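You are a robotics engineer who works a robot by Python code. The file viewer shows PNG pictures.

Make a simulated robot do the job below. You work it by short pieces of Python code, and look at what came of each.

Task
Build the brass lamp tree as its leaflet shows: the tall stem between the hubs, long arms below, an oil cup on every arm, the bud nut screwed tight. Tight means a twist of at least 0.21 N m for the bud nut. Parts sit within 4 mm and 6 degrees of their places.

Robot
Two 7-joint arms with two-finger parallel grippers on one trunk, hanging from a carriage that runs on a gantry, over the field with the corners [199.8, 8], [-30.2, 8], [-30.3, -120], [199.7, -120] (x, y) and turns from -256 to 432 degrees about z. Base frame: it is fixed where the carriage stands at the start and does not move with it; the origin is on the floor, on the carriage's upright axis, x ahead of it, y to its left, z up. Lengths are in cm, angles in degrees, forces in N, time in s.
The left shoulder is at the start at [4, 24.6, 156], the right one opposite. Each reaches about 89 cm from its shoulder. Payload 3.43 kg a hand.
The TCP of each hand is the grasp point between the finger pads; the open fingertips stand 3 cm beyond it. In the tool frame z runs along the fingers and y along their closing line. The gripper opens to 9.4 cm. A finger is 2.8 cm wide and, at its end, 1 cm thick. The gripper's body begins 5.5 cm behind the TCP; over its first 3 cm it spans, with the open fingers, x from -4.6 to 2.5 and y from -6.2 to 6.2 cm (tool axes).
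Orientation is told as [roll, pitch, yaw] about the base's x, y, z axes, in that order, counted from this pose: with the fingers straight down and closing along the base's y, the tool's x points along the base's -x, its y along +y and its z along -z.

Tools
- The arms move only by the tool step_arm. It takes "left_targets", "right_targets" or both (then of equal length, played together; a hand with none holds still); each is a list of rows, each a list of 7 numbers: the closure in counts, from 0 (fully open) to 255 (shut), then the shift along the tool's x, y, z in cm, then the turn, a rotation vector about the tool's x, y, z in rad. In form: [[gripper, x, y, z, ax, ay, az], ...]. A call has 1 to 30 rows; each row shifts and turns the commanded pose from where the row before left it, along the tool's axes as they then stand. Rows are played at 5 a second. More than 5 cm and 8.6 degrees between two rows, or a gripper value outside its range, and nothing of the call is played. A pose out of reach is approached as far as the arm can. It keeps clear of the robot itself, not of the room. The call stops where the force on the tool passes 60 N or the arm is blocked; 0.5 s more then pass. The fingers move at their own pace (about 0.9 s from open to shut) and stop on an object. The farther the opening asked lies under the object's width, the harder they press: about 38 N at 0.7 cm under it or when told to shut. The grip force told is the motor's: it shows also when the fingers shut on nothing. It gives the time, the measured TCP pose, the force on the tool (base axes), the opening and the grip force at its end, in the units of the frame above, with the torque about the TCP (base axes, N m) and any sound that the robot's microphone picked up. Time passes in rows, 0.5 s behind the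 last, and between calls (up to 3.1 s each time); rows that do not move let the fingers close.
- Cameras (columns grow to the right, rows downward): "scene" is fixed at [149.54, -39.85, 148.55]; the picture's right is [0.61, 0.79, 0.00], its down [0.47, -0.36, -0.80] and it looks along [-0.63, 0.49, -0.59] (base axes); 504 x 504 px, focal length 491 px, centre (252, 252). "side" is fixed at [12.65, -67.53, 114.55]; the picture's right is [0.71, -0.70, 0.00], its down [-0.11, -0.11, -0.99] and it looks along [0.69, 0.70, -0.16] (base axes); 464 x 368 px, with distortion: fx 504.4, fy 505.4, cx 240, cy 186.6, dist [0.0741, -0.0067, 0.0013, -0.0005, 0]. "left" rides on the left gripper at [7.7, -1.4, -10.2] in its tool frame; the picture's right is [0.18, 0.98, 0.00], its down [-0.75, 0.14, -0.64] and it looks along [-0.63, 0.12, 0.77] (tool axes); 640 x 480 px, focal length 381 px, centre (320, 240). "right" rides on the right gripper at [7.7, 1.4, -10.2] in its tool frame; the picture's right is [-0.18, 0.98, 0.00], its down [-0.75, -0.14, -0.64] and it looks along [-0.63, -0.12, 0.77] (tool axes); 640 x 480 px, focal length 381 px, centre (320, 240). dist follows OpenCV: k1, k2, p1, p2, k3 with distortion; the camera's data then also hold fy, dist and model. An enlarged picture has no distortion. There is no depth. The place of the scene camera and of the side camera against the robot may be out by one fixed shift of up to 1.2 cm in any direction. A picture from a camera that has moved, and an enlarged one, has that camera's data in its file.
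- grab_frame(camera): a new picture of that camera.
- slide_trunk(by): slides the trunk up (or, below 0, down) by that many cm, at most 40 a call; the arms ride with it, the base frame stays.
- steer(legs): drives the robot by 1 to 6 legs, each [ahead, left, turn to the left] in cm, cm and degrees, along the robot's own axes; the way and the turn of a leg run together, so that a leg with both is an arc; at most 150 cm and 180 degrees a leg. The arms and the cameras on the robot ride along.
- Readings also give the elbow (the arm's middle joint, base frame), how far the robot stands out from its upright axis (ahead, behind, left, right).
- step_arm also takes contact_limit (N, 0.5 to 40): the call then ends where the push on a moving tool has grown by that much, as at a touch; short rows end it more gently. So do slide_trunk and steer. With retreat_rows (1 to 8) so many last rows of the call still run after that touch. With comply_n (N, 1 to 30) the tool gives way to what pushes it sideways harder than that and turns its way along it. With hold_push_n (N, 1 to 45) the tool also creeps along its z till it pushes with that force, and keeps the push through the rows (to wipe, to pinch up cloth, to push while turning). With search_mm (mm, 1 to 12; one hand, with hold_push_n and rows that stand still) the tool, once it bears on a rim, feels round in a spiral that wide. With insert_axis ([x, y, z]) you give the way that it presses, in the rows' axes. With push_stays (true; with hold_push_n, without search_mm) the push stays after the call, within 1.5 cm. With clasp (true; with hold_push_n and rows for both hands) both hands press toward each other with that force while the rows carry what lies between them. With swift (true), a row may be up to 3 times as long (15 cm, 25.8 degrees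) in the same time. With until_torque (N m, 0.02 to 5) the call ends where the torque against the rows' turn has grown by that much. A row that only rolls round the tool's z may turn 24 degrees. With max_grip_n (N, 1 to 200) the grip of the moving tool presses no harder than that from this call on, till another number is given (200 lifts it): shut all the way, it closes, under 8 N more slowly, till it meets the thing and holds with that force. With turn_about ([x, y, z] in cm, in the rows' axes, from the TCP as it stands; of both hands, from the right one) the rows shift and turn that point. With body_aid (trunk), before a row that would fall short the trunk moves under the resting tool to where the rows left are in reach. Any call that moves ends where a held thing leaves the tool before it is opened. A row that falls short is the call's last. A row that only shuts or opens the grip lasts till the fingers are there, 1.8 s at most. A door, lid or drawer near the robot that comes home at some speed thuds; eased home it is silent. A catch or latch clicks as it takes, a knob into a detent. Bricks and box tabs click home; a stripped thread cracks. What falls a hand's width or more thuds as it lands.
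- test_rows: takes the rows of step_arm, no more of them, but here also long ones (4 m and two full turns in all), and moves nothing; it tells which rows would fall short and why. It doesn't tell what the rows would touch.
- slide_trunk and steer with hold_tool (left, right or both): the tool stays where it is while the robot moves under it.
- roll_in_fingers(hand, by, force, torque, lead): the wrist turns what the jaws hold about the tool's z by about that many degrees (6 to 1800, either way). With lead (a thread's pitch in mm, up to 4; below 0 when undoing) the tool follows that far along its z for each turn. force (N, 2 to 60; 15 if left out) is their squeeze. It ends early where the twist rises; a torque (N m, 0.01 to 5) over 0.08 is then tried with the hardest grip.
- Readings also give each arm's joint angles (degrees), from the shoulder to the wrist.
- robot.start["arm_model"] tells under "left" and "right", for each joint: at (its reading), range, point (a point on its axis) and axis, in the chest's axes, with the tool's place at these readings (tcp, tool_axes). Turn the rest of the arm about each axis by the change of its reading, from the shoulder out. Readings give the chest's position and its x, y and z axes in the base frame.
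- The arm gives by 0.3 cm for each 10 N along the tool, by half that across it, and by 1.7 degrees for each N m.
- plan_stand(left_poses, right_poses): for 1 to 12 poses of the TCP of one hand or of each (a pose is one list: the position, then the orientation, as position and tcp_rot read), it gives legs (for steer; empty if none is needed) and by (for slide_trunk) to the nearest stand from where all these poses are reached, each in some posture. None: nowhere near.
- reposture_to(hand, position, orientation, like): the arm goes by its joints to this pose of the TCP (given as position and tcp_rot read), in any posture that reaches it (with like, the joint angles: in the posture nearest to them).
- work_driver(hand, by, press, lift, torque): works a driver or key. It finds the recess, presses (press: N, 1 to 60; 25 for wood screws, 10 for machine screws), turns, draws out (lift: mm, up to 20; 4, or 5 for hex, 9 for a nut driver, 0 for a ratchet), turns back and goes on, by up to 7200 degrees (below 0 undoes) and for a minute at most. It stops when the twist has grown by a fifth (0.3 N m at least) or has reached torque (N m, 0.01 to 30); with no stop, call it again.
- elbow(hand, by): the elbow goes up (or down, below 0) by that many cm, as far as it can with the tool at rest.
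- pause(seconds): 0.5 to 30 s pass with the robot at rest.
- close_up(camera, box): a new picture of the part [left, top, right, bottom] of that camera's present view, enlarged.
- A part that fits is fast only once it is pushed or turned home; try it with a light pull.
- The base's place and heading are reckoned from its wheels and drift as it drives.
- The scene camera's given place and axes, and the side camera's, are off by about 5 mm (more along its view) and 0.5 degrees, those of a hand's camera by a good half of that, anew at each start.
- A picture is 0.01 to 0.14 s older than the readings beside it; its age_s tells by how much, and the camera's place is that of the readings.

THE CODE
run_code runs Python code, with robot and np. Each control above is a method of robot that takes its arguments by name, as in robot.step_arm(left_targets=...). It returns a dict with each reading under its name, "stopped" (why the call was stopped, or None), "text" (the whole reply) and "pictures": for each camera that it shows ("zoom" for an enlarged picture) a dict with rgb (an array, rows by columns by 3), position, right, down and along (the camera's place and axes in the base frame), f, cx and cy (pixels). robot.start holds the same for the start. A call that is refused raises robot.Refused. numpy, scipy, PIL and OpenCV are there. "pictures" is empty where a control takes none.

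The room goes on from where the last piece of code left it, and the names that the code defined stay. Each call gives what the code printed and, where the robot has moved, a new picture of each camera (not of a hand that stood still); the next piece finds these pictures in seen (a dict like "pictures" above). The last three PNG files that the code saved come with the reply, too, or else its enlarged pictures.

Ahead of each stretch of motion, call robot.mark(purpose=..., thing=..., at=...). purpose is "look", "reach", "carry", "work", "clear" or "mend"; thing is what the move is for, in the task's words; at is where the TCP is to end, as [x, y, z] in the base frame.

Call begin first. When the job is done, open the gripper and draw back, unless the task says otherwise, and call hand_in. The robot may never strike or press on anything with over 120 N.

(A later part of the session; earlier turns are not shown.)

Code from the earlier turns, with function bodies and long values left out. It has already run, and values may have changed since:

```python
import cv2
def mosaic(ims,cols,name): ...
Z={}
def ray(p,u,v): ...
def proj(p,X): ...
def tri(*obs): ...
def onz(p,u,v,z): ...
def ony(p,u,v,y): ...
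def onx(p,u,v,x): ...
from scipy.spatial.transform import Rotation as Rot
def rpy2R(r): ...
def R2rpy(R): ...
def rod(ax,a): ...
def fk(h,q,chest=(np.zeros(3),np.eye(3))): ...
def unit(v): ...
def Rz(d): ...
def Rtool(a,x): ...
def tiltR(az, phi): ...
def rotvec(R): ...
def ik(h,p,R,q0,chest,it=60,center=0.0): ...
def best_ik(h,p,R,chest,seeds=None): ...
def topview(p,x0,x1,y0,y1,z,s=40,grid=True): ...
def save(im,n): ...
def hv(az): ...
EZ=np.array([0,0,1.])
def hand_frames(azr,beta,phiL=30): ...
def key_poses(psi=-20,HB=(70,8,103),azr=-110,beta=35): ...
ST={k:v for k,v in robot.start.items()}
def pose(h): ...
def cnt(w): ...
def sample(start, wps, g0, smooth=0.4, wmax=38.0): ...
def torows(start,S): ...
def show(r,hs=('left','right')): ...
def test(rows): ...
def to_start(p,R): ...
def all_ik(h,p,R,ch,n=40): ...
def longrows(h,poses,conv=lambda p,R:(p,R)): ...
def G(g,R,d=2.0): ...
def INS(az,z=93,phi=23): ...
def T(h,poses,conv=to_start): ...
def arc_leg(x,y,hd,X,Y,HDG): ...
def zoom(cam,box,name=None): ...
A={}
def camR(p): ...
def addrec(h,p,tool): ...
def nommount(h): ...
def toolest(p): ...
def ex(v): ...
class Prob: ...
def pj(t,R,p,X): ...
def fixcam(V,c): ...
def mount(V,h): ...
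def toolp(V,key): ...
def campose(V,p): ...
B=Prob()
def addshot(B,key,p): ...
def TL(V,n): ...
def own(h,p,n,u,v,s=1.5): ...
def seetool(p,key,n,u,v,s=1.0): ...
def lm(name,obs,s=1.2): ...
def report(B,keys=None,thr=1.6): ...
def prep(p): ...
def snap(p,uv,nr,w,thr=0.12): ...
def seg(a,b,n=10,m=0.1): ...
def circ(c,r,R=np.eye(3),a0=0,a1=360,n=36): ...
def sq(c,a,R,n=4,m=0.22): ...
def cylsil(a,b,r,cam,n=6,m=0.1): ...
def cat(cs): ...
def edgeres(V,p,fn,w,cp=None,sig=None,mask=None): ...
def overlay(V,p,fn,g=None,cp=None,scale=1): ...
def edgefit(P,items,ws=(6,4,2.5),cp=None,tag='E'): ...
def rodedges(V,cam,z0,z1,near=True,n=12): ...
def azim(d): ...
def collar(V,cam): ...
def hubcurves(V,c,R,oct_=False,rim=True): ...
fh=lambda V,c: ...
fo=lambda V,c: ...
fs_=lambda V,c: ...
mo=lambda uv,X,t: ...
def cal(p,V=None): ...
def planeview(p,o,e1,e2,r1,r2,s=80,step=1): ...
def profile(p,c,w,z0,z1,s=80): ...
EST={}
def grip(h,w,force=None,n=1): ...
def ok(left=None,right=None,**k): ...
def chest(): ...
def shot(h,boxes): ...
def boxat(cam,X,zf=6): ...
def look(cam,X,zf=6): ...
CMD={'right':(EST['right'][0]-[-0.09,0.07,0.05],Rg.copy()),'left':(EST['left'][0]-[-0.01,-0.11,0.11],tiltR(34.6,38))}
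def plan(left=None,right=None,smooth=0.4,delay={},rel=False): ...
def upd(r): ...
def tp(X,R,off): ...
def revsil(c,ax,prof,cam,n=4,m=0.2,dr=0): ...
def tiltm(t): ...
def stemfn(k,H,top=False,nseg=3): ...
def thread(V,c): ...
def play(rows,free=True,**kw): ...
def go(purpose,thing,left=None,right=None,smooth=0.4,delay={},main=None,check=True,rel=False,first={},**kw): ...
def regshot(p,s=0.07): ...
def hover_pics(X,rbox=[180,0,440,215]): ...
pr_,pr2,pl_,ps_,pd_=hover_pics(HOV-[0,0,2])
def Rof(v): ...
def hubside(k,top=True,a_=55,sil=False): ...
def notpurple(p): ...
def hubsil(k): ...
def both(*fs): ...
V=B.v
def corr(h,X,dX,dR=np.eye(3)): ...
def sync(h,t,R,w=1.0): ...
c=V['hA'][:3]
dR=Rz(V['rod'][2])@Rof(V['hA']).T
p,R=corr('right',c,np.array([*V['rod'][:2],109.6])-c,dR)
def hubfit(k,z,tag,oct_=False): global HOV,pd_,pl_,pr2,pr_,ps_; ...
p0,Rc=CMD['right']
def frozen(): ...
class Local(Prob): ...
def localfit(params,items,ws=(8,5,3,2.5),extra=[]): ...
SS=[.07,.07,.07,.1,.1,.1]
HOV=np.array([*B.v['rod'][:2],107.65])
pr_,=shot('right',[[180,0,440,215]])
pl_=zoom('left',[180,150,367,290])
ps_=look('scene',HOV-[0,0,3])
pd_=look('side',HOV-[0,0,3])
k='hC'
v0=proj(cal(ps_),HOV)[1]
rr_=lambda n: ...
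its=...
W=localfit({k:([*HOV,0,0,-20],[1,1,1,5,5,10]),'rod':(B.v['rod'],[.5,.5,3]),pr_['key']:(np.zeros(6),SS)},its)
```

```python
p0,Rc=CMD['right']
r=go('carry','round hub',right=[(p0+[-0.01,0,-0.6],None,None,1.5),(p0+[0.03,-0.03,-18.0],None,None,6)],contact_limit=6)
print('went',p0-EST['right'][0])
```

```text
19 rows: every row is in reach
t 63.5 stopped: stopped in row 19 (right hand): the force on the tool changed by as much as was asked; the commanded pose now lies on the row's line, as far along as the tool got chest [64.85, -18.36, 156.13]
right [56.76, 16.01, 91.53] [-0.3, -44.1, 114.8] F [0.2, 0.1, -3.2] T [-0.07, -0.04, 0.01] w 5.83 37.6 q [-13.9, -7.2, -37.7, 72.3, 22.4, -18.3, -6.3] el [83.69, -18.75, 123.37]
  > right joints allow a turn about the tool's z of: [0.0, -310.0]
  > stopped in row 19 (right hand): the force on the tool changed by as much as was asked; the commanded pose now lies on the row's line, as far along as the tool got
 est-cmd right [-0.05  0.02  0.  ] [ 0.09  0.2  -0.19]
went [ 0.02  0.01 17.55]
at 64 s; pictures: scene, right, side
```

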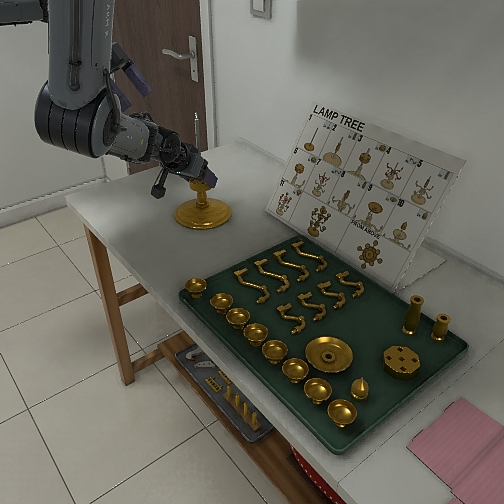

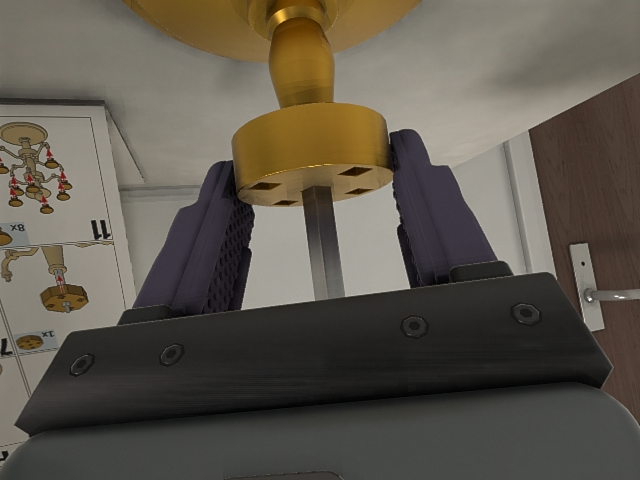

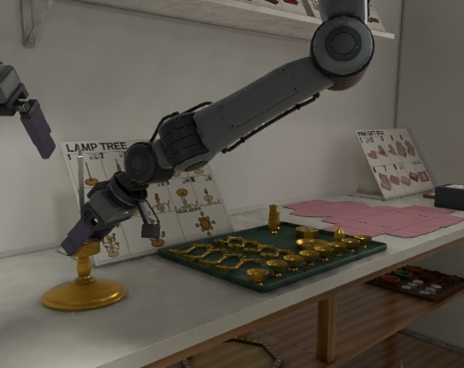

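```python
V=B.v;ZT=V['hub'][2]-2.0;print('tray',ZT)
a=topview(cal(A['r6']),80.5,95,16,24,ZT+0.65,65);b=topview(cal(A['r4']),95,109.5,5,13,ZT+0.65,65)
c=topview(cal(Z['a']),80.5,95,16,24,ZT+0.65,65);d=topview(cal(Z['c']),95,109.5,5,13,ZT+0.65,65)
mosaic([a,b,c,d],2,'a.png')
```

```text
tray 80.31795207711085
at 64 s; pictures: a.png
```

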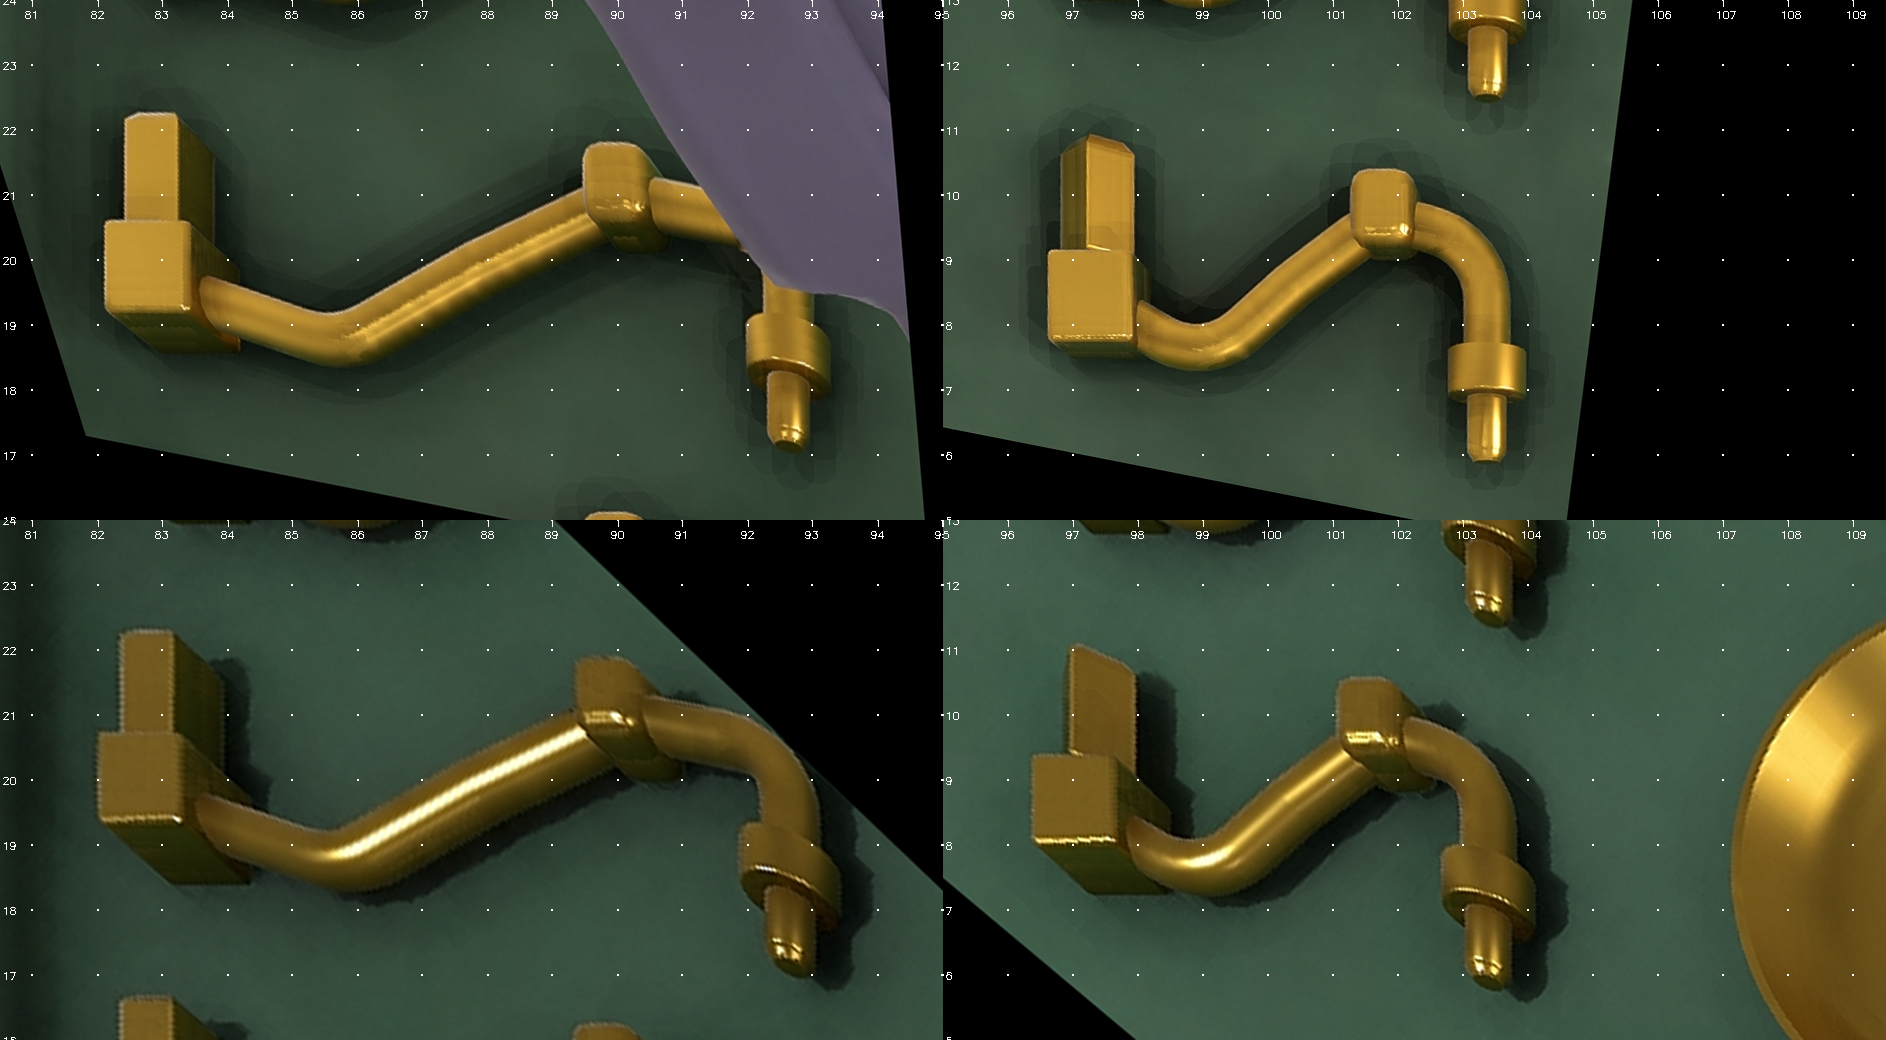

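```python
def Rv(v): return Rot.from_rotvec(np.radians(v)).as_matrix()
RTRAY=np.array([[1,0,0],[0,0,-1],[0,1,0.]])  # columns r,t,u on the tray
def boxedges(c,R,half,cam,cref,Rref,axes=(0,1,2),crease=False,n=5,m=0.2):
    out=[];cl=Rref.T@(cam-cref);half=np.array(half)
    for ax in axes:
        i,j=[k for k in range(3) if k!=ax]
        for si in(1,-1):
            for sj in(1,-1):
                f1=si*cl[i]>half[i];f2=sj*cl[j]>half[j]
                if f1!=f2 or (crease and f1 and f2):
                    a=np.zeros(3);a[i]=si*half[i];a[j]=sj*half[j];b=a.copy();a[ax]=-half[ax];b[ax]=half[ax]
                    out.append(seg(c+R@a,c+R@b,n,m))
    return out
def armcurves(V,kind,O,R,cam,O0,R0_,parts='bpPtcs'):
    hb,Hb,hp,Lp,rc,u0,u1,rs,u2,rt=V['armd'];L,a1,a2,b1,b2=V['arm'+kind];cs=[]
    X=lambda r,u:O+R@[r,0,u];X0=lambda r,u:O0+R0_@[r,0,u]
    if 'b' in parts: cs+=boxedges(X(0,Hb/2),R,[hb,hb,Hb/2],cam,X0(0,Hb/2),R0_)
    Rp=Rz(45) if kind=='S' else np.eye(3)
    if 'p' in parts: cs+=boxedges(X(0,-1.05),R@Rp,[hp,hp,0.55],cam,X0(0,-1.05),R0_@Rp,axes=(2,),n=7,m=0.05)
    if 'P' in parts:
        e=boxedges(X(0,-Lp+1),R@Rp,[hp-0.1,hp-0.1,1],cam,X0(0,-Lp+1),R0_@Rp,axes=(0,1),n=4,m=0.2)
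        e0=boxedges(X0(0,-Lp+1),R0_@Rp,[0.3,0.3,1],cam,X0(0,-Lp+1),R0_@Rp,axes=(0,1),n=4,m=0.2)
        cs+=[a for a,b in zip(e,e0) if (b[0].mean(0)-O0)@R0_[:,2]<-1.2]
    if 't' in parts:
        r1,r2=(3.3,6.0) if kind=='L' else (2.4,3.6)
        cs+=cylsil(X(r1,a1),X(r2,a2),rt,cam,8 if kind=='L' else 5,0)+cylsil(X(L,0.75),X(L,1.1),rt,cam,3,0)
        if kind=='L': cs+=cylsil(X(1.2,b1),X(2.0,b2),rt,cam,4,0)
    if 'c' in parts:
        cs+=cylsil(X(L,u0),X(L,u1),rc,cam,4,0.2)
        cl=R0_.T@(cam-X0(L,1.7));a=np.degrees(np.arctan2(cl[1],cl[0]))
        cs+=[circ(X(L,u0),rc,R,a-55,a+55,7),circ(X(L,u1),rc,R,a-55,a+55,7)]
    if 's' in parts: cs+=cylsil(X(L,2.3),X(L,2.85),rs,cam,5,0)
    return cs
def trayR(v): return Rz(v[5])@ex([v[3],v[4],0])@RTRAY
ARM0={}
for i in range(4):
    ARM0['L%d'%i]=np.array([83.17,9.1+5.6*i,ZT+0.65,0,0,0]);ARM0['S%d'%i]=np.array([97.36,9.05+5.6*i,ZT+0.65,0,0,0])
def trayfn(k,parts='bpPtcs'): return lambda V,c:armcurves(V,k[0],V[k][:3],trayR(V[k]),c,ARM0[k][:3],RTRAY,parts)
def onedge(p):
    # keep points with brass on at least one side
    im=cv2.GaussianBlur(p['rgb'],(0,0),1.0).astype(int);np_=notpurple(p)
    return np_
Z['c2']=Z['b']
pairs=[(A['r4'],'S0'),(A['r4'],'S1'),(A['r5'],'L0'),(A['r5'],'L1'),(A['r6'],'L2'),(A['r6'],'L3'),(A['r7'],'S2'),(A['r7'],'S3'),(Z['a'],'L0'),(Z['a'],'L1'),(Z['a'],'L2'),(Z['b'],'L3'),(Z['b'],'S2'),(Z['b'],'S3'),(Z['c'],'S0'),(Z['c'],'S1'),(Z['c'],'S2')]
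pairs+=[(A['l3'],'L%d'%i) for i in range(4)]+[(A['l3'],'S1')]
its=[(p,trayfn(k),notpurple(p) if p['cam']=='right' else None) for p,k in pairs]
par={k:(v,[.3,.3,.05,1,1,2]) for k,v in ARM0.items()}
par.update(armd=([0.65,1.4,0.4,1.8,0.6,1.3,2.0,0.3,3.1,0.35],0.1),armL=([9.5,1.27,-0.08,1.12,1.4],0.3),armS=([6.0,1.02,0.05,1,1],0.3))
W=localfit(par,its,ws=(7,5,3,2.5))
def multi(p): return lambda V,c:sum([trayfn(k)(V,c) for q,k in pairs if q is p],[])
mosaic([overlay(W,p,multi(p)) for p in [A['r4'],A['r5'],A['r6'],A['l3'],Z['a'],Z['c']]],3,'a.png')
```

```text
edges n/rms px: [(99, 0.76), (73, 0.67), (41, 0.61), (97, 0.64), (109, 0.6), (68, 0.66), (46, 0.36), (61, 0.79), (109, 0.49), (110, 0.6), (110, 0.58), (110, 0.6), (98, 0.77), (99, 0.8), (96, 0.81), (99, 0.87), (99, 0.81), (0, 0), (0, 0), (0, 0), (0, 0), (0, 0)]
  L0 [83.14  9.06 80.95  0.36  0.17  0.09] [0.02 0.02 0.03 0.53 0.24 0.16]
  S0 [97.38  9.02 80.92  0.54 -0.15  0.21] [0.01 0.01 0.02 0.51 0.3  0.2 ]
  L1 [83.12 14.66 80.95  0.63  0.38  0.32] [0.02 0.02 0.03 0.47 0.24 0.16]
  S1 [97.39 14.64 80.9   0.58 -0.52  0.07] [0.01 0.01 0.02 0.54 0.3  0.22]
  L2 [83.12 20.27 80.94  0.89  0.32  0.37] [0.02 0.02 0.03 0.44 0.23 0.18]
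  S2 [97.41 20.26 80.9   0.9  -0.58 -0.06] [0.01 0.02 0.02 0.48 0.26 0.22]
  L3 [83.1  25.92 80.91  0.94  0.28  0.29] [0.03 0.03 0.04 0.43 0.21 0.2 ]
  S3 [97.41 25.85 80.92  0.64 -0.25  0.08] [0.01 0.02 0.02 0.56 0.31 0.24]
  armd [0.61 1.35 0.4  1.78 0.6  1.43 2.13 0.3  3.1  0.36] [0.   0.01 0.   0.01 0.   0.02 0.02 0.   0.1  0.  ]
  armL [ 9.44  1.17 -0.23  1.11  1.38] [0.02 0.02 0.02 0.01 0.01]
  armS [ 5.97  0.89 -0.07  1.    1.  ] [0.01 0.02 0.02 0.3  0.3 ]
at 64 s; pictures: a.png
```

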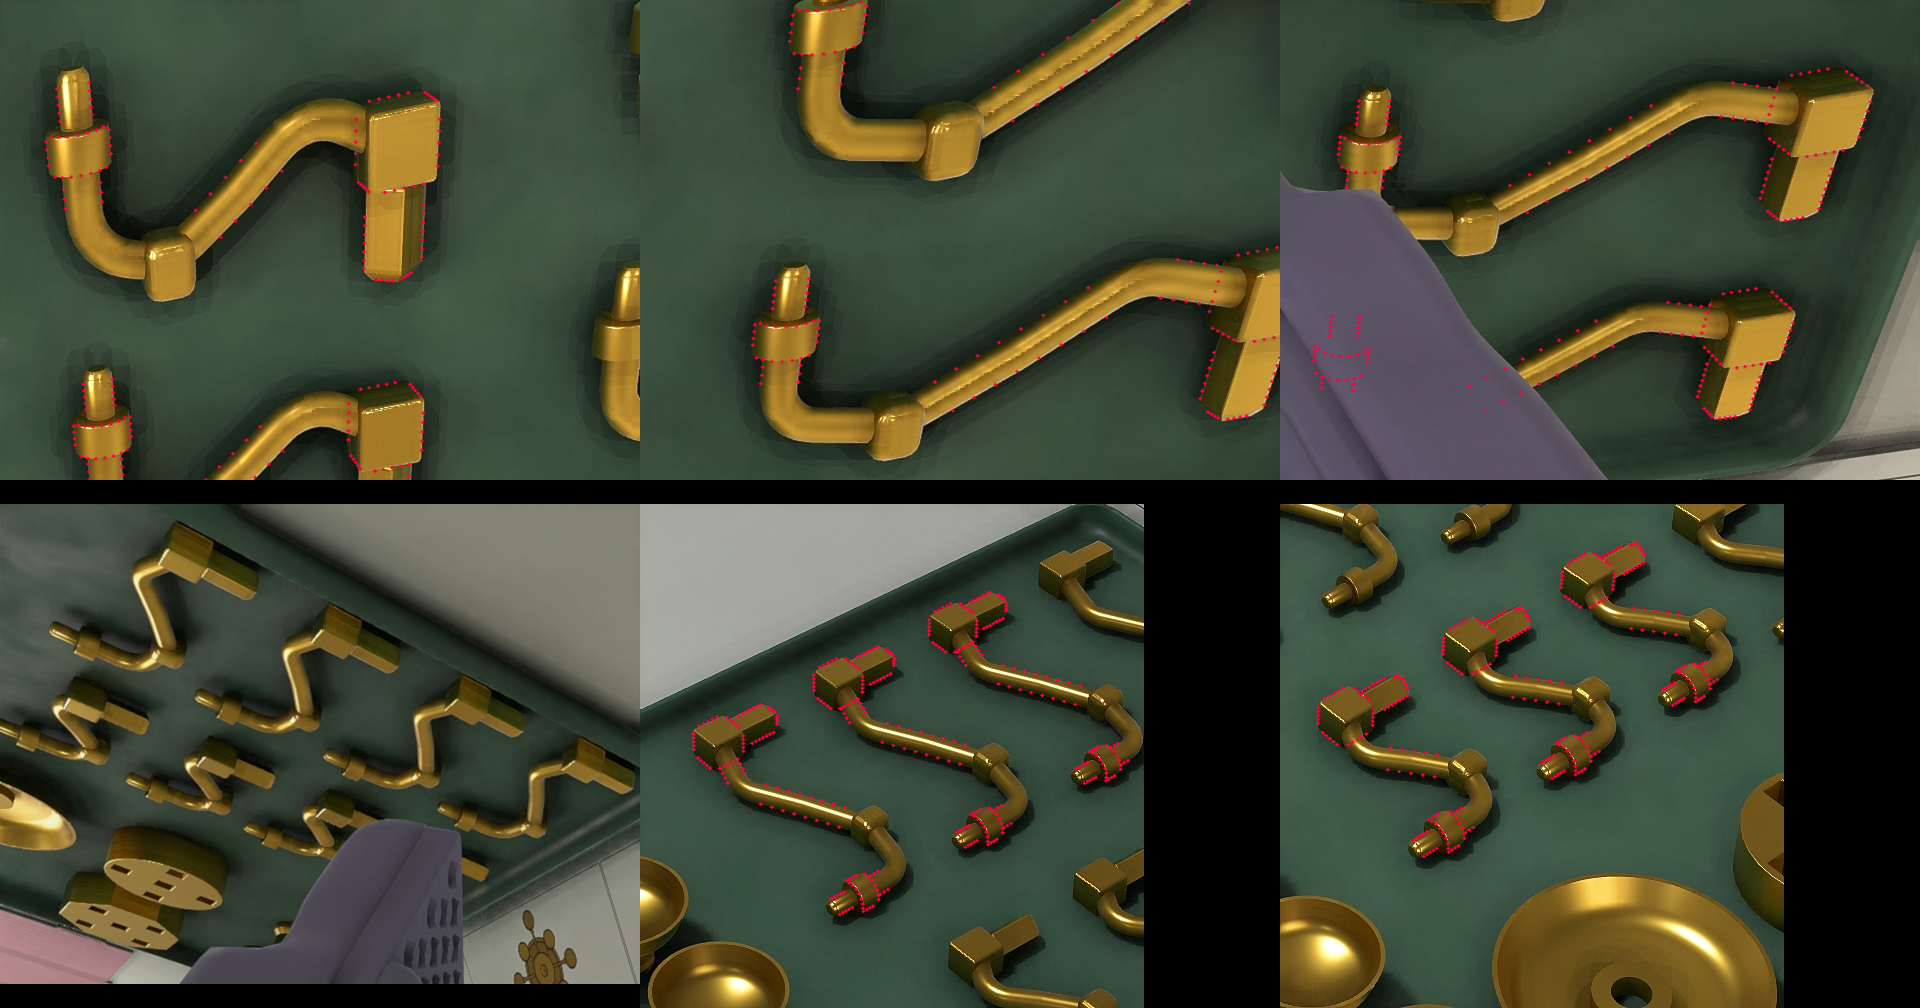

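```python
ARM0={'a'+k:W[k] for k in ARM0}
def trayfn(k,parts='bpPtcs'): return lambda V,c:armcurves(V,k[1],V[k][:3],trayR(V[k]),c,ARM0[k][:3],RTRAY,parts)
pairs=[(p,'a'+k) for p,k in pairs]
its=[(p,trayfn(k),notpurple(p) if p['cam']=='right' else None) for p,k in pairs]
par={k:(v,[.3,.3,.05,.5,.5,2]) for k,v in ARM0.items()}
par.update(armd=(W['armd'],0.1),armL=(W['armL'],0.3),armS=(W['armS'],0.3))
W=localfit(par,its,ws=(5,3,2.5))
for k in par: B.v[k]=W[k]
SHAPE={k:W[k] for k in par}
for k in par: B.v.pop(k)
def BV(): d=dict(B.v);d.update(SHAPE);return d
def localfit(params,items,ws=(8,5,3,2.5),extra=[]):
    P=Prob();base=BV()
    for k,a in params.items(): P.add(k,*a)
    class M(dict):
        def __init__(s,V): s.V=V
        def __getitem__(s,k): return s.V[k] if k in params else base[k]
    cp=lambda V,p:campose(M(V),p)
    its=[(it[0],(lambda V,c,f=it[1]:f(M(V),c)))+tuple(it[2:]) for it in items]
    for n,g in extra: P.res.append((n,lambda V,g=g:g(M(V))))
    if extra: P.solve()
    edgefit(P,its,ws,cp)
    out=dict(base);out.update(P.v)
    for k in params: print(' ',k,P.v[k],P.sd[k])
    return out
# poses of the hands in the arm's frame (r,t,u)
def right_in_arm(kind,sx):
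    L=SHAPE['arm'+kind][0];R=Rtool([0,-1,0],[0,0,sx]);return np.array([L,0,1.78])-2.6*R[:,2],R
def left_in_arm(phi,off=(0.3,0,2.6)):
    R=tiltR(180,phi);return np.array([0,0,0.85])-R@np.array(off),R
def comp(F,T): return F[0]+F[1]@T[0],F[1]@T[1]
def armframe(O,azr,beta=0):
    r=hv(azr);u=hv(azr-90)*np.sin(np.radians(beta))+EZ*np.cos(np.radians(beta));return np.array(O,float),np.stack([r,np.cross(u,r),u],1)
def TT(h,poses):
    return robot.test_rows(**{h+'_targets':torows(CMD[h],[(p,R,0) for p,R in poses])})['text'].split('\n')[0][:130]
def trayF(k): return SHAPE[k][:3],trayR(SHAPE[k])
p0,Rc=CMD['right'];back=(p0-7*Rc[:,2],Rc)
for sx in(1,-1):
  for azr,beta in[(-110,35),(-90,40),(-120,25),(-70,40)]:
    F=armframe([78,18,100],azr,beta);pk=comp(trayF('aL0'),right_in_arm('L',sx));up=(pk[0]+[0,0,8],pk[1])
    via=[(np.array([78,8,97.]),tiltR(190,10))] if sx<0 else []
    print(sx,azr,beta,TT('right',[back]+via+[up,pk,up,comp(F,right_in_arm('L',sx))]),'|',TT('left',[comp(F,left_in_arm(24))]) if sx>0 else '')
```

```text
edges n/rms px: [(99, 0.78), (72, 0.65), (39, 0.57), (96, 0.63), (109, 0.63), (68, 0.74), (44, 0.42), (61, 0.76), (110, 0.56), (110, 0.59), (110, 0.55), (110, 0.64), (98, 0.78), (100, 0.78), (98, 0.85), (99, 0.83), (99, 0.8), (111, 0.75), (113, 0.74), (112, 0.72), (112, 0.65), (98, 0.72)]
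  aL0 [83.11  9.06 80.93  0.19 -0.14  0.23] [0.01 0.01 0.01 0.33 0.13 0.12]
  aS0 [97.37  9.02 80.91  0.44 -0.25  0.54] [0.01 0.01 0.02 0.36 0.24 0.17]
  aL1 [83.11 14.65 80.95  0.48 -0.08  0.34] [0.01 0.01 0.01 0.32 0.12 0.12]
  aS1 [97.4  14.62 80.91  0.5  -0.51  0.39] [0.01 0.01 0.01 0.35 0.2  0.19]
  aL2 [83.13 20.26 80.95  0.82 -0.18  0.29] [0.01 0.01 0.01 0.31 0.12 0.13]
  aS2 [97.4  20.26 80.88  0.95 -0.71  0.25] [0.01 0.02 0.02 0.35 0.21 0.19]
  aL3 [83.14 25.87 80.95  0.91 -0.11  0.26] [0.01 0.01 0.01 0.31 0.12 0.15]
  aS3 [97.41 25.86 80.9   0.78 -0.49  0.31] [0.01 0.02 0.02 0.39 0.24 0.21]
  armd [0.61 1.34 0.4  1.79 0.6  1.46 2.17 0.3  3.1  0.36] [0.   0.01 0.   0.01 0.   0.02 0.02 0.   0.1  0.  ]
  armL [ 9.48  1.19 -0.2   1.09  1.37] [0.01 0.01 0.02 0.01 0.01]
  armS [ 5.96  0.9  -0.06  1.    1.  ] [0.01 0.02 0.02 0.3  0.3 ]
1 -110 35 every row is in reach | left hand would fall short: row 1 (row 1: the arm would meet the other arm; short by 23.6 cm and 31.0 degrees; another posture of 
1 -90 40 every row is in reach | left hand would fall short: row 1 (row 1: the arm would meet the other arm; short by 23.4 cm and 41.0 degrees; another posture of 
1 -120 25 every row is in reach | left hand would fall short: row 1 (row 1: the arm would meet the other arm; short by 24.0 cm and 23.0 degrees; another posture of 
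1 -70 40 every row is in reach | left hand would fall short: row 1 (row 1: the arm would meet the other arm; short by 14.6 cm and 32.0 degrees; the last pose is in
-1 -110 35 every row is in reach | 
-1 -90 40 every row is in reach | 
-1 -120 25 every row is in reach | 
-1 -70 40 every row is in reach |
at 64 s; pictures: scene, side
```

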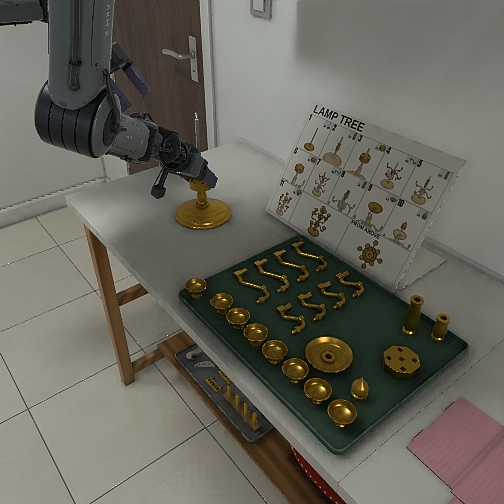

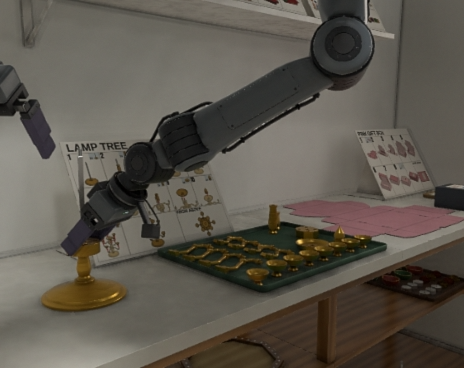

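```python
def boxpts(x,y,z,st=0.6):
    g=[np.linspace(a,b,max(2,int(np.ceil((b-a)/st))+1)) for a,b in(x,y,z)]
    P=np.stack(np.meshgrid(*g,indexing='ij'),-1);m=np.zeros(P.shape[:3],bool);m[[0,-1]]=True;m[:,[0,-1]]=True;m[:,:,[0,-1]]=True
    return P[m]
def handboxes(h,w):
    a=w/2;yb=max(5.3,a+1.5)
    return dict(fing=[((-1.4,1.4),(a,a+1.0),(0,3)),((-1.4,1.4),(-a-1.0,-a),(0,3)),((-1.4,1.4),(a,a+1.7),(-5.5,0)),((-1.4,1.4),(-a-1.7,-a),(-5.5,0))],
      body=[((-2.5,2.5),(-yb,yb),(-7.5,-5.5)),((-2.6,2.6),(-5.3,5.3),(-10,-7.5)),((-4.6,-2.5),(-1.7,1.7),(-10,-5.5))])
def handsph(h):
    s=1 if h=='right' else -1
    return np.array([[8.7,1.6*s,-11.4,2.6],[5.5,1.0*s,-12.2,1.2],[0,0,-11.5,3.9],[0,0,-13.5,3.9],[0,0,-19,6.0]])
_hc={}
def handpts(h,w):
    k=(h,round(w*4))
    if k not in _hc:
        hb=handboxes(h,k[1]/4);f=np.concatenate([boxpts(*b,0.5) for b in hb['fing']]);b=np.concatenate([boxpts(*b,0.8) for b in hb['body']])
        _hc[k]=dict(fing=np.c_[f,np.zeros(len(f))],body=np.r_[np.c_[b,np.zeros(len(b))],handsph(h)])
    return _hc[k]
def sd_cyl(c,r,z0,z1):
    def f(P):
        a=np.hypot(P[:,0]-c[0],P[:,1]-c[1])-r;b=np.maximum(z0-P[:,2],P[:,2]-z1)
        return np.hypot(np.maximum(a,0),np.maximum(b,0))+np.minimum(np.maximum(a,b),0)
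    return f
def sd_box(c,R,half):
    def f(P):
        q=abs((P-c)@R)-half;return np.linalg.norm(np.maximum(q,0),axis=1)+np.minimum(q.max(1),0)
    return f
def sd_sph(S):
    S=np.array(S);return lambda P:(np.linalg.norm(P[:,None]-S[None,:,:3],axis=2)-S[:,3]).min(1)
def armsph(kind):
    L=SHAPE['arm'+kind][0];k=6.95 if kind=='L' else 4.45;b=2.55 if kind=='L' else 1.6
    pl=np.array([(0.6,0.9),(b,1.55),(k,-0.6),(L-0.6,-0.3),(L,0.4),(L,2.95)]);S=[]
    for a,c in zip(pl[:-1],pl[1:]):
        for s in np.linspace(0,1,int(np.linalg.norm(c-a)/0.5)+2): q=a+s*(c-a);S.append([q[0],0,q[1],0.36])
    S+=[[0,0,0.67,0.8],[0,0,-0.5,0.45],[0,0,-1.35,0.45],[k,0,-0.6,0.7],[L,0,1.8,0.62]]
    return np.array(S)
def xf(F,S): return np.c_[F[0]+S[:,:3]@F[1].T,S[:,3]]
V=BV();OB={}
OB['table']=lambda P:np.where(P[:,1]>-9,P[:,2]-80.33,99)
OB['rod']=sd_cyl(V['rod'],0.5,80,107.25);OB['base']=sd_cyl(V['rod'],7.5,80,81.5);OB['stack']=sd_cyl(V['rod'],1.8,80,88.1);OB['hub']=sd_cyl(V['rod'],2.95,88.1,90.1)
e2=unit([0,13.05,22.64]);Rl=np.stack([[1,0,0],e2,np.cross([1,0,0],e2)],1)
OB['leaflet']=sd_box(np.array([86.5,30.6,81.05])+14.3*e2,Rl,np.array([21.2,15.6,0.3]))
OB['shelf']=sd_box(np.array([120,42,142.]),np.eye(3),np.array([70,12.5,4]))
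OB['tall']=sd_cyl(V['tall'],1.3,80,88.3);OB['stem2']=sd_cyl(V['stem2b'],1.3,80,85.3);OB['oct']=sd_cyl(V['oct'],3.25,80,82.3);OB['dish']=sd_cyl(V['dish'],4.25,80,81.85);OB['bud']=sd_cyl(V['bud'],1.45,80,85.1)
for k in ARM0: OB[k]=sd_sph(xf(trayF(k),armsph(k[1])))
CUP0=[onz(cal(p),u,v,82.95) for p,u,v in[(Z['g'],125,122),(Z['g'],280,217),(Z['g'],378,307),(Z['g'],484,400),(Z['f'],-22,237),(Z['f'],107,355),(Z['j'],167,176),(Z['j'],313,311)]]
print(np.array(CUP0))
for i,c in enumerate(CUP0): OB['cup%d'%i]=sd_cyl(c,2.25,80,83)
HELD={'left':None,'right':None}
def wid(g): return 9.4*(1-g/255)
def clear(S,thr=2.5,skip=(),wmin={}):
    n=len(next(iter(S.values())));res={};cur={h:CMD[h] for h in CMD};ws={h:ST[h+'_grip_width'] for h in CMD};lag=dict(cur)
    for k in range(n+3):
        for sub in(0.5,1):
            tgt={}
            for h in CMD:
                if h in S:
                    a=S[h][min(k,n-1)];b=S[h][min(k-1,n-1)] if k else CMD[h]
                    tgt[h]=(b[0]+sub*(a[0]-b[0]),b[1]@Rot.from_rotvec(sub*rotvec(b[1].T@a[1])).as_matrix())
                    if HELD[h] is None and a[2]<250: ws[h]+=np.clip(wid(S[h][min(max(k-2,0),n-1)][2])-ws[h],-1,1) if k>=2 else 0
                    p,R=lag[h];lag[h]=(p+0.33*(tgt[h][0]-p),R@Rot.from_rotvec(0.33*rotvec(R.T@tgt[h][1])).as_matrix())
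                else: tgt[h]=CMD[h]
            for PS in(tgt,lag):
                for h in S:
                    parts=dict(handpts(h,ws[h]))
                    if HELD[h] is not None: parts['held']=HELD[h]
                    o='left' if h=='right' else 'right';po,Ro=PS[o]
                    for pn,Q in parts.items():
                        Q=xf(PS[h],Q);cen=Q[:,:3].mean(0,keepdims=True);rad=(np.linalg.norm(Q[:,:3]-cen,axis=1)+Q[:,3]).max()
                        for on,f in OB.items():
                            if on in skip or (on!='table' and f(cen)[0]-rad>thr): continue
                            d=(f(Q[:,:3])-Q[:,3]).min();key=(h[0],pn,on)
                            if d<res.get(key,(thr,))[0]: res[key]=(round(float(d),2),k)
                        if np.linalg.norm(cen-po)<45:
                            Ql=(Q[:,:3]-po)@Ro;bs=sum(handboxes(o,ws[o]).values(),[])
                            d=min([(sd_box(np.mean(b,1),np.eye(3),np.diff(b)[:,0]/2)(Ql)-Q[:,3]).min() for b in bs]+[(sd_sph(handsph(o))(Ql)-Q[:,3]).min()]);key=(h[0],pn,'otherhand')
                            if d<res.get(key,(thr,))[0]: res[key]=(round(float(d),2),k)
    print('clearances:',sorted([(v,k) for k,v in res.items()]));return res
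def dry(left=None,right=None,skip=(),**k):
    rows,S=plan(left,right,**k);test(rows);clear(S,skip=skip)
pk=comp(trayF('aL0'),right_in_arm('L',1));print(pk[0],R2rpy(pk[1]))
p0,Rc=CMD['right']
r=go('clear','round hub',right=[(p0-7*Rc[:,2],None,None,12)],first={'right':7.4})
wps=[(np.array([80,8,95.]),tiltR(98,12),cnt(2.8),22),(pk[0]+[0,0,7],pk[1],None,18),(pk[0]+[0,0,3],pk[1],None,9)]
dry(right=wps,smooth=0.6)
```

```text
[[ 82.49  -1.95  82.95]
 [ 89.71  -0.59  82.95]
 [ 95.1   -0.61  82.95]
 [100.37  -0.51  82.95]
 [111.55  -0.63  82.95]
 [116.73  -0.64  82.95]
 [116.75  -0.66  82.95]
 [122.17  -0.7   82.95]]
[92.59  7.31 83.54] [-0.14 -0.19 90.23]
6 rows: every row is in reach
t 65.6 stopped: None chest [64.85, -18.35, 156.14]
right [58.75, 11.64, 96.72] [-0.3, -43.9, 115.0] F [0.3, -0.6, 0.5] T [0.0, 0.0, -0.01] w 7.43 0.1 q [-23.7, -2.3, -40.9, 89.8, 26.9, -23.8, -11.3] el [86.83, -23.92, 124.41]
  > right joints allow a turn about the tool's z of: [20.0, -320.0]
 est-cmd right [-0.09  0.07  0.05] [-0.01  0.17 -0.11]
14 rows: every row is in reach
clearances: [((2.08, 13), ('r', 'fing', 'aL0'))]
at 66 s; pictures: scene, right, side
```

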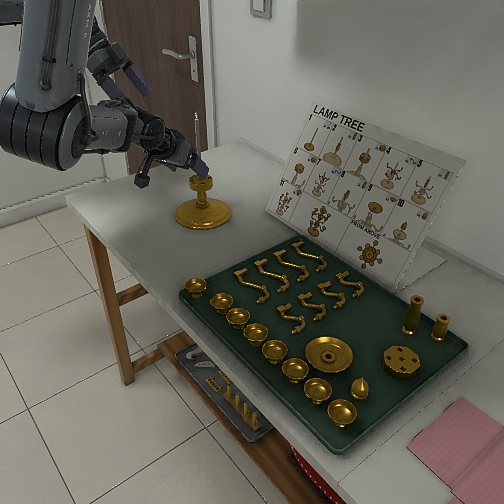

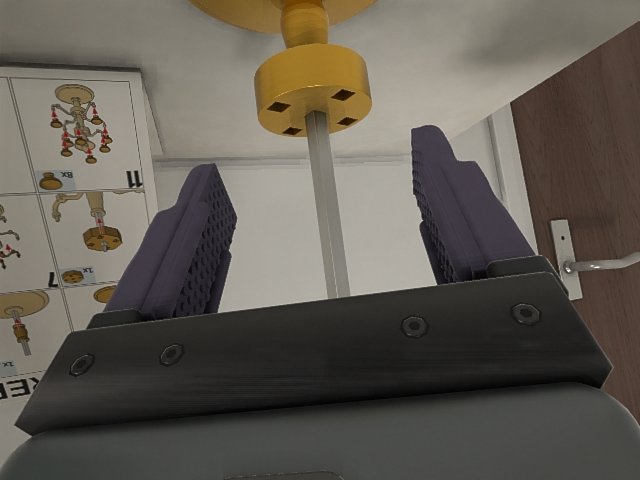

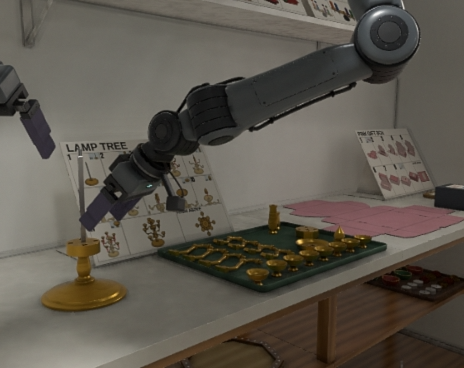

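```python
CUP0[5]=CUP0[4].copy();CUP0[4]=np.array([106.0,-0.6,82.95])
for i,c in enumerate(CUP0): OB['cup%d'%i]=sd_cyl(c,2.25,80,83)
HOV=np.array([*B.v['rod'][:2],90.1])
ph,ph2=shot('right',[[235,30,395,150],[210,110,450,290]]);regshot(ph);ps_=look('scene',HOV-[0,0,2]);pd_=look('side',HOV-[0,0,2])
B.add('h1',[*HOV,0,0,-20],[1,1,1,2,2,5]);B.add('rod2',B.v['rod'],[.3,.3,2])
def withrod(k,f):
    class Mp(dict):
        def __init__(s,V): s.V=V
        def __getitem__(s,n): return s.V[k] if n=='rod' else s.V[n]
    return lambda V,c:f(Mp(V),c)
its=[(ph,both(hubside('h1'),hubsil('h1'))),(ph2,withrod('rod2',lambda V,c:rodedges(V,c,91.5,97.5,True,10))),(ps_,both(hubside('h1'),hubsil('h1')),notpurple(ps_)),(pd_,both(hubside('h1'),hubsil('h1')),notpurple(pd_)),
 (look('side',[*HOV[:2],103]),withrod('rod2',lambda V,c:rodedges(V,c,100,105,False,10))),(look('scene',[*HOV[:2],103]),withrod('rod2',lambda V,c:rodedges(V,c,98,105,False,10)))]
edgefit(B,its,ws=(7,5,3,2.5),tag='E7');report(B,['right',ph['key'],'rod','rod2','h1','hubd'],3)
mosaic([overlay(B.v,*it[:2]) for it in its[:4]],2,'a.png')
r=go('reach','long arm',right=wps,smooth=0.6)
```

```text
edges n/rms px: [(130, 0.94), (30, 0.63), (117, 0.58), (130, 0.82), (19, 0.35), (20, 0.12)]
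cost 453.9434559139781
right [ 0.17  0.03 -0.13 -0.43  0.13  0.22] [0.02 0.01 0.04 0.05 0.07 0.04]
R17 [-0.02 -0.03 -0.01 -0.02 -0.04 -0.01] [0.03 0.04 0.03 0.09 0.07 0.1 ]
rod [ 56.31  17.12 -20.  ] [0.03 0.03 0.2 ]
rod2 [ 56.31  17.12 -20.19] [0.03 0.03 0.51]
h1 [ 56.28  17.17  90.13   0.06   0.04 -20.29] [0.03 0.04 0.04 0.13 0.13 0.23]
hubd [2.92 0.86 2.2 ] [0. 0. 0.]
14 rows: every row is in reach
t 68.9 stopped: None chest [64.85, -18.35, 156.14]
right [92.42, 7.3, 86.75] [-0.1, -0.4, 90.1] F [-0.5, -0.2, -0.3] T [-0.02, 0.0, -0.03] w 2.82 0.0 q [-24.7, -3.0, 10.7, 89.3, -3.9, -64.0, -3.0] el [88.76, -23.97, 124.11]
  > right joints allow a turn about the tool's z of: [30.0, -310.0]
 est-cmd right [-0.19 -0.02  0.16] [ 0.21  0.05 -0.16]
at 69 s; pictures: scene, right, side, a.png
```

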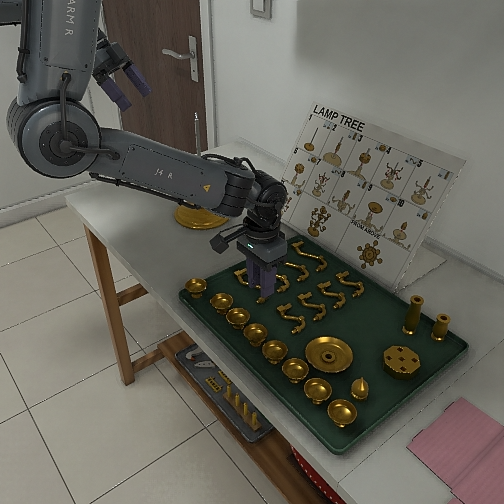

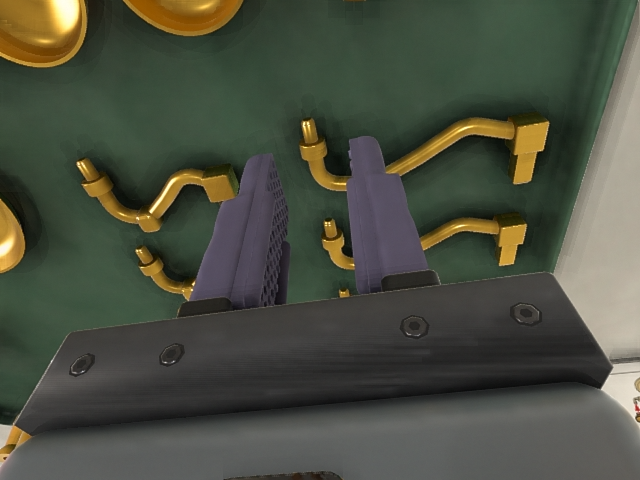

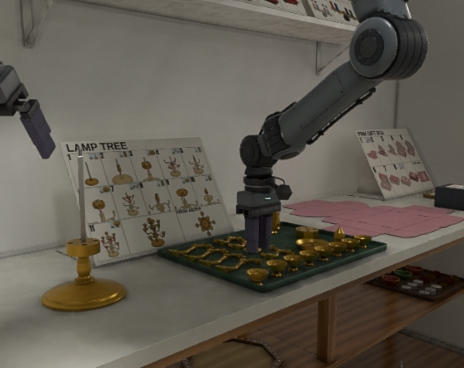

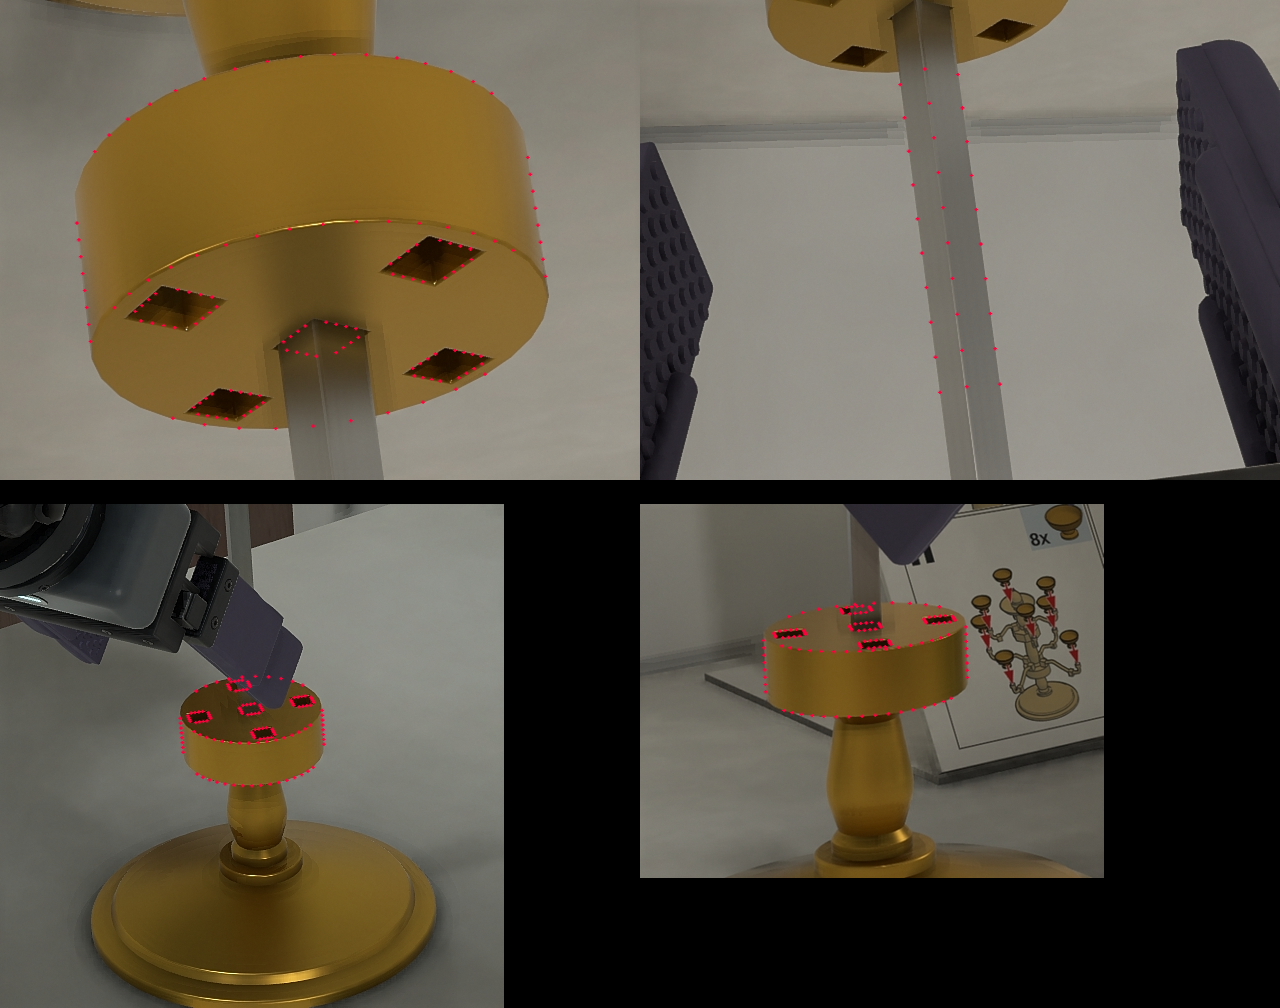

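```python
def right_in_arm(kind,sx=1):
    L=SHAPE['arm'+kind][0];R=Rtool([0,-1,0],[0,0,sx]);return np.array([L,0,2.2])-2.6*R[:,2],R
def left_in_arm(phi,off=(0.1,0,2.65)):
    R=tiltR(180,phi);return np.array([0,0,1.03])-R@np.array(off),R
def inv(F): return -F[1].T@F[0],F[1].T
def fitbox(cam,Xs,pad=25):
    p=robot.grab_frame(camera=cam)['pictures'][cam];uv=proj(p,np.array(Xs));lo=uv.min(0)-pad;hi=uv.max(0)+pad
    c=(lo+hi)/2;w=max(hi[0]-lo[0],(hi[1]-lo[1])*4/3,107);w=min(w,640);hh=w*3/4
    c=np.clip(c,[w/2,hh/2],[640-w/2,480-hh/2]);return [c[0]-w/2,c[1]-hh/2,c[0]+w/2,c[1]+hh/2]
def pick_fit(k):
    F=trayF(k);pa,=shot('right',[fitbox('right',xf(F,armsph(k[1]))[:,:3])])
    its=[(pa,trayfn(k),notpurple(pa))]
    W=localfit({pa['key']:(np.zeros(6),SS),k:(SHAPE[k],[.03,.03,.03,.3,.2,.3])},its,ws=(7,5,3,2.5))
    save(overlay(W,*its[0][:2]),'a.png');EST['right']=toolp(W,pa['key']);print('est',EST['right'][0],'cmd',CMD['right'][0])
    return W[k][:3],trayR(W[k])
F=pick_fit('aL0')
```

```text
edges n/rms px: [(111, 0.78)]
  R18 [-0.01 -0.04 -0.06 -0.05 -0.03  0.01] [0.03 0.03 0.03 0.1  0.09 0.09]
  aL0 [83.11  9.07 80.94  0.5  -0.11  0.28] [0.03 0.03 0.03 0.27 0.18 0.15]
est [92.39  7.25 86.64] cmd [92.59  7.31 86.54]
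at 69 s; pictures: a.png
```

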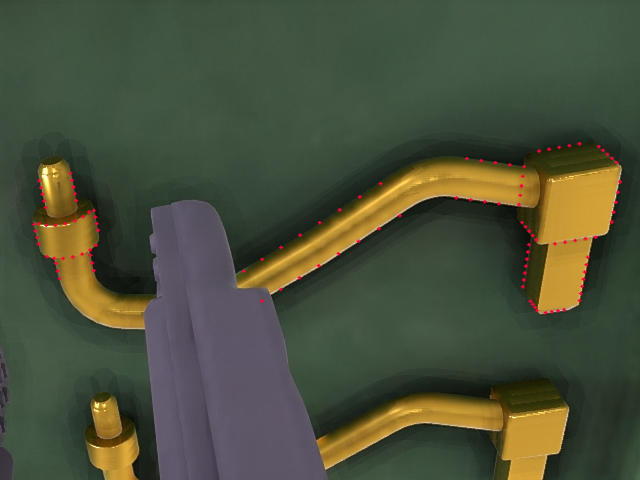

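```python
def pick_arm(k,F):
    name='long arm' if k[1]=='L' else 'short arm'
    pk=comp(F,right_in_arm(k[1]))
    go('reach',name,right=[(pk[0],pk[1],None,5)],rel=True)
    grip('right',None,30)
    OB.pop(k);HELD['right']=xf(inv(right_in_arm(k[1])),armsph(k[1]))
pick_arm('aL0',F)
def handover_wps(kind,FH,phi,lvia):
    p0,Rc=CMD['right'];hr=comp(FH,right_in_arm(kind));hl=comp(FH,left_in_arm(phi))
    right=[(p0+[0,0,7],None,None,10),(hr[0],hr[1],None,15)]
    left=lvia+[(hl[0]-8*hl[1][:,2],hl[1],cnt(3.0),20),(hl[0]-3.5*hl[1][:,2],hl[1],None,8)]
    return left,right
for azr,beta in[(-110,35),(-90,40),(-100,30)]:
    FH=armframe([78,18,100],azr,beta);hl=comp(FH,left_in_arm(26));print(azr,beta,hl[0],hl[1][:,2])
    left,right=handover_wps('L',FH,26,[(np.array([56,3,108.]),Rot.from_matrix([CMD['left'][1],hl[1]]).mean().as_matrix(),cnt(3.0),18)])
    dry(left=left,right=right,smooth=0.6,delay={'left':7})
```

```text
6 rows: every row is in reach
t 70.4 stopped: None chest [64.85, -18.35, 156.14]
right [92.75, 6.78, 83.53] [-0.2, -0.3, 90.1] F [0.4, 0.2, -0.3] T [0.0, 0.01, 0.0] w 2.82 0.2 q [-22.3, -2.3, 11.0, 81.6, -3.9, -58.9, -3.2] el [88.96, -22.46, 123.65]
  > right joints allow a turn about the tool's z of: [30.0, -310.0]
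 est-cmd right [ 0.04 -0.15  0.07] [-0.04 -0.03 -0.33]
t 71.8 stopped: None chest [64.85, -18.35, 156.14]
right [92.72, 6.84, 83.36] [-0.2, -0.4, 90.1] F [-0.6, -0.5, 2.3] T [0.05, -0.01, 0.01] w 1.07 26.7 q [-22.2, -2.3, 10.9, 81.6, -3.8, -58.9, -3.2] el [88.96, -22.46, 123.65]
  > right joints allow a turn about the tool's z of: [30.0, -310.0]
 est-cmd right [-0.   -0.09 -0.02] [ 0.02 -0.03 -0.33]
-110 35 [ 75.77  17.67 102.83] [ 0.63  0.24 -0.74]
23 rows: every row is in reach
clearances: [((-0.24, 0), ('r', 'held', 'table')), ((0.16, 0), ('r', 'fing', 'table')), ((1.62, 0), ('r', 'held', 'aL1')), ((1.94, 25), ('r', 'held', 'otherhand')), ((2.29, 0), ('r', 'fing', 'aS0'))]
-90 40 [ 75.78  16.93 102.65] [ 0.58  0.44 -0.69]
22 rows: every row is in reach
clearances: [((-0.23, 0), ('r', 'held', 'table')), ((0.17, 0), ('r', 'fing', 'table')), ((1.62, 0), ('r', 'held', 'aL1')), ((1.94, 24), ('r', 'held', 'otherhand')), ((2.29, 0), ('r', 'fing', 'aS0'))]
-100 30 [ 76.11  17.24 102.99] [ 0.52  0.35 -0.78]
23 rows: every row is in reach
clearances: [((-0.24, 0), ('r', 'held', 'table')), ((0.16, 0), ('r', 'fing', 'table')), ((1.62, 0), ('r', 'held', 'aL1')), ((1.94, 25), ('r', 'held', 'otherhand')), ((2.29, 0), ('r', 'fing', 'aS0'))]
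at 72 s; pictures: scene, right, side
```

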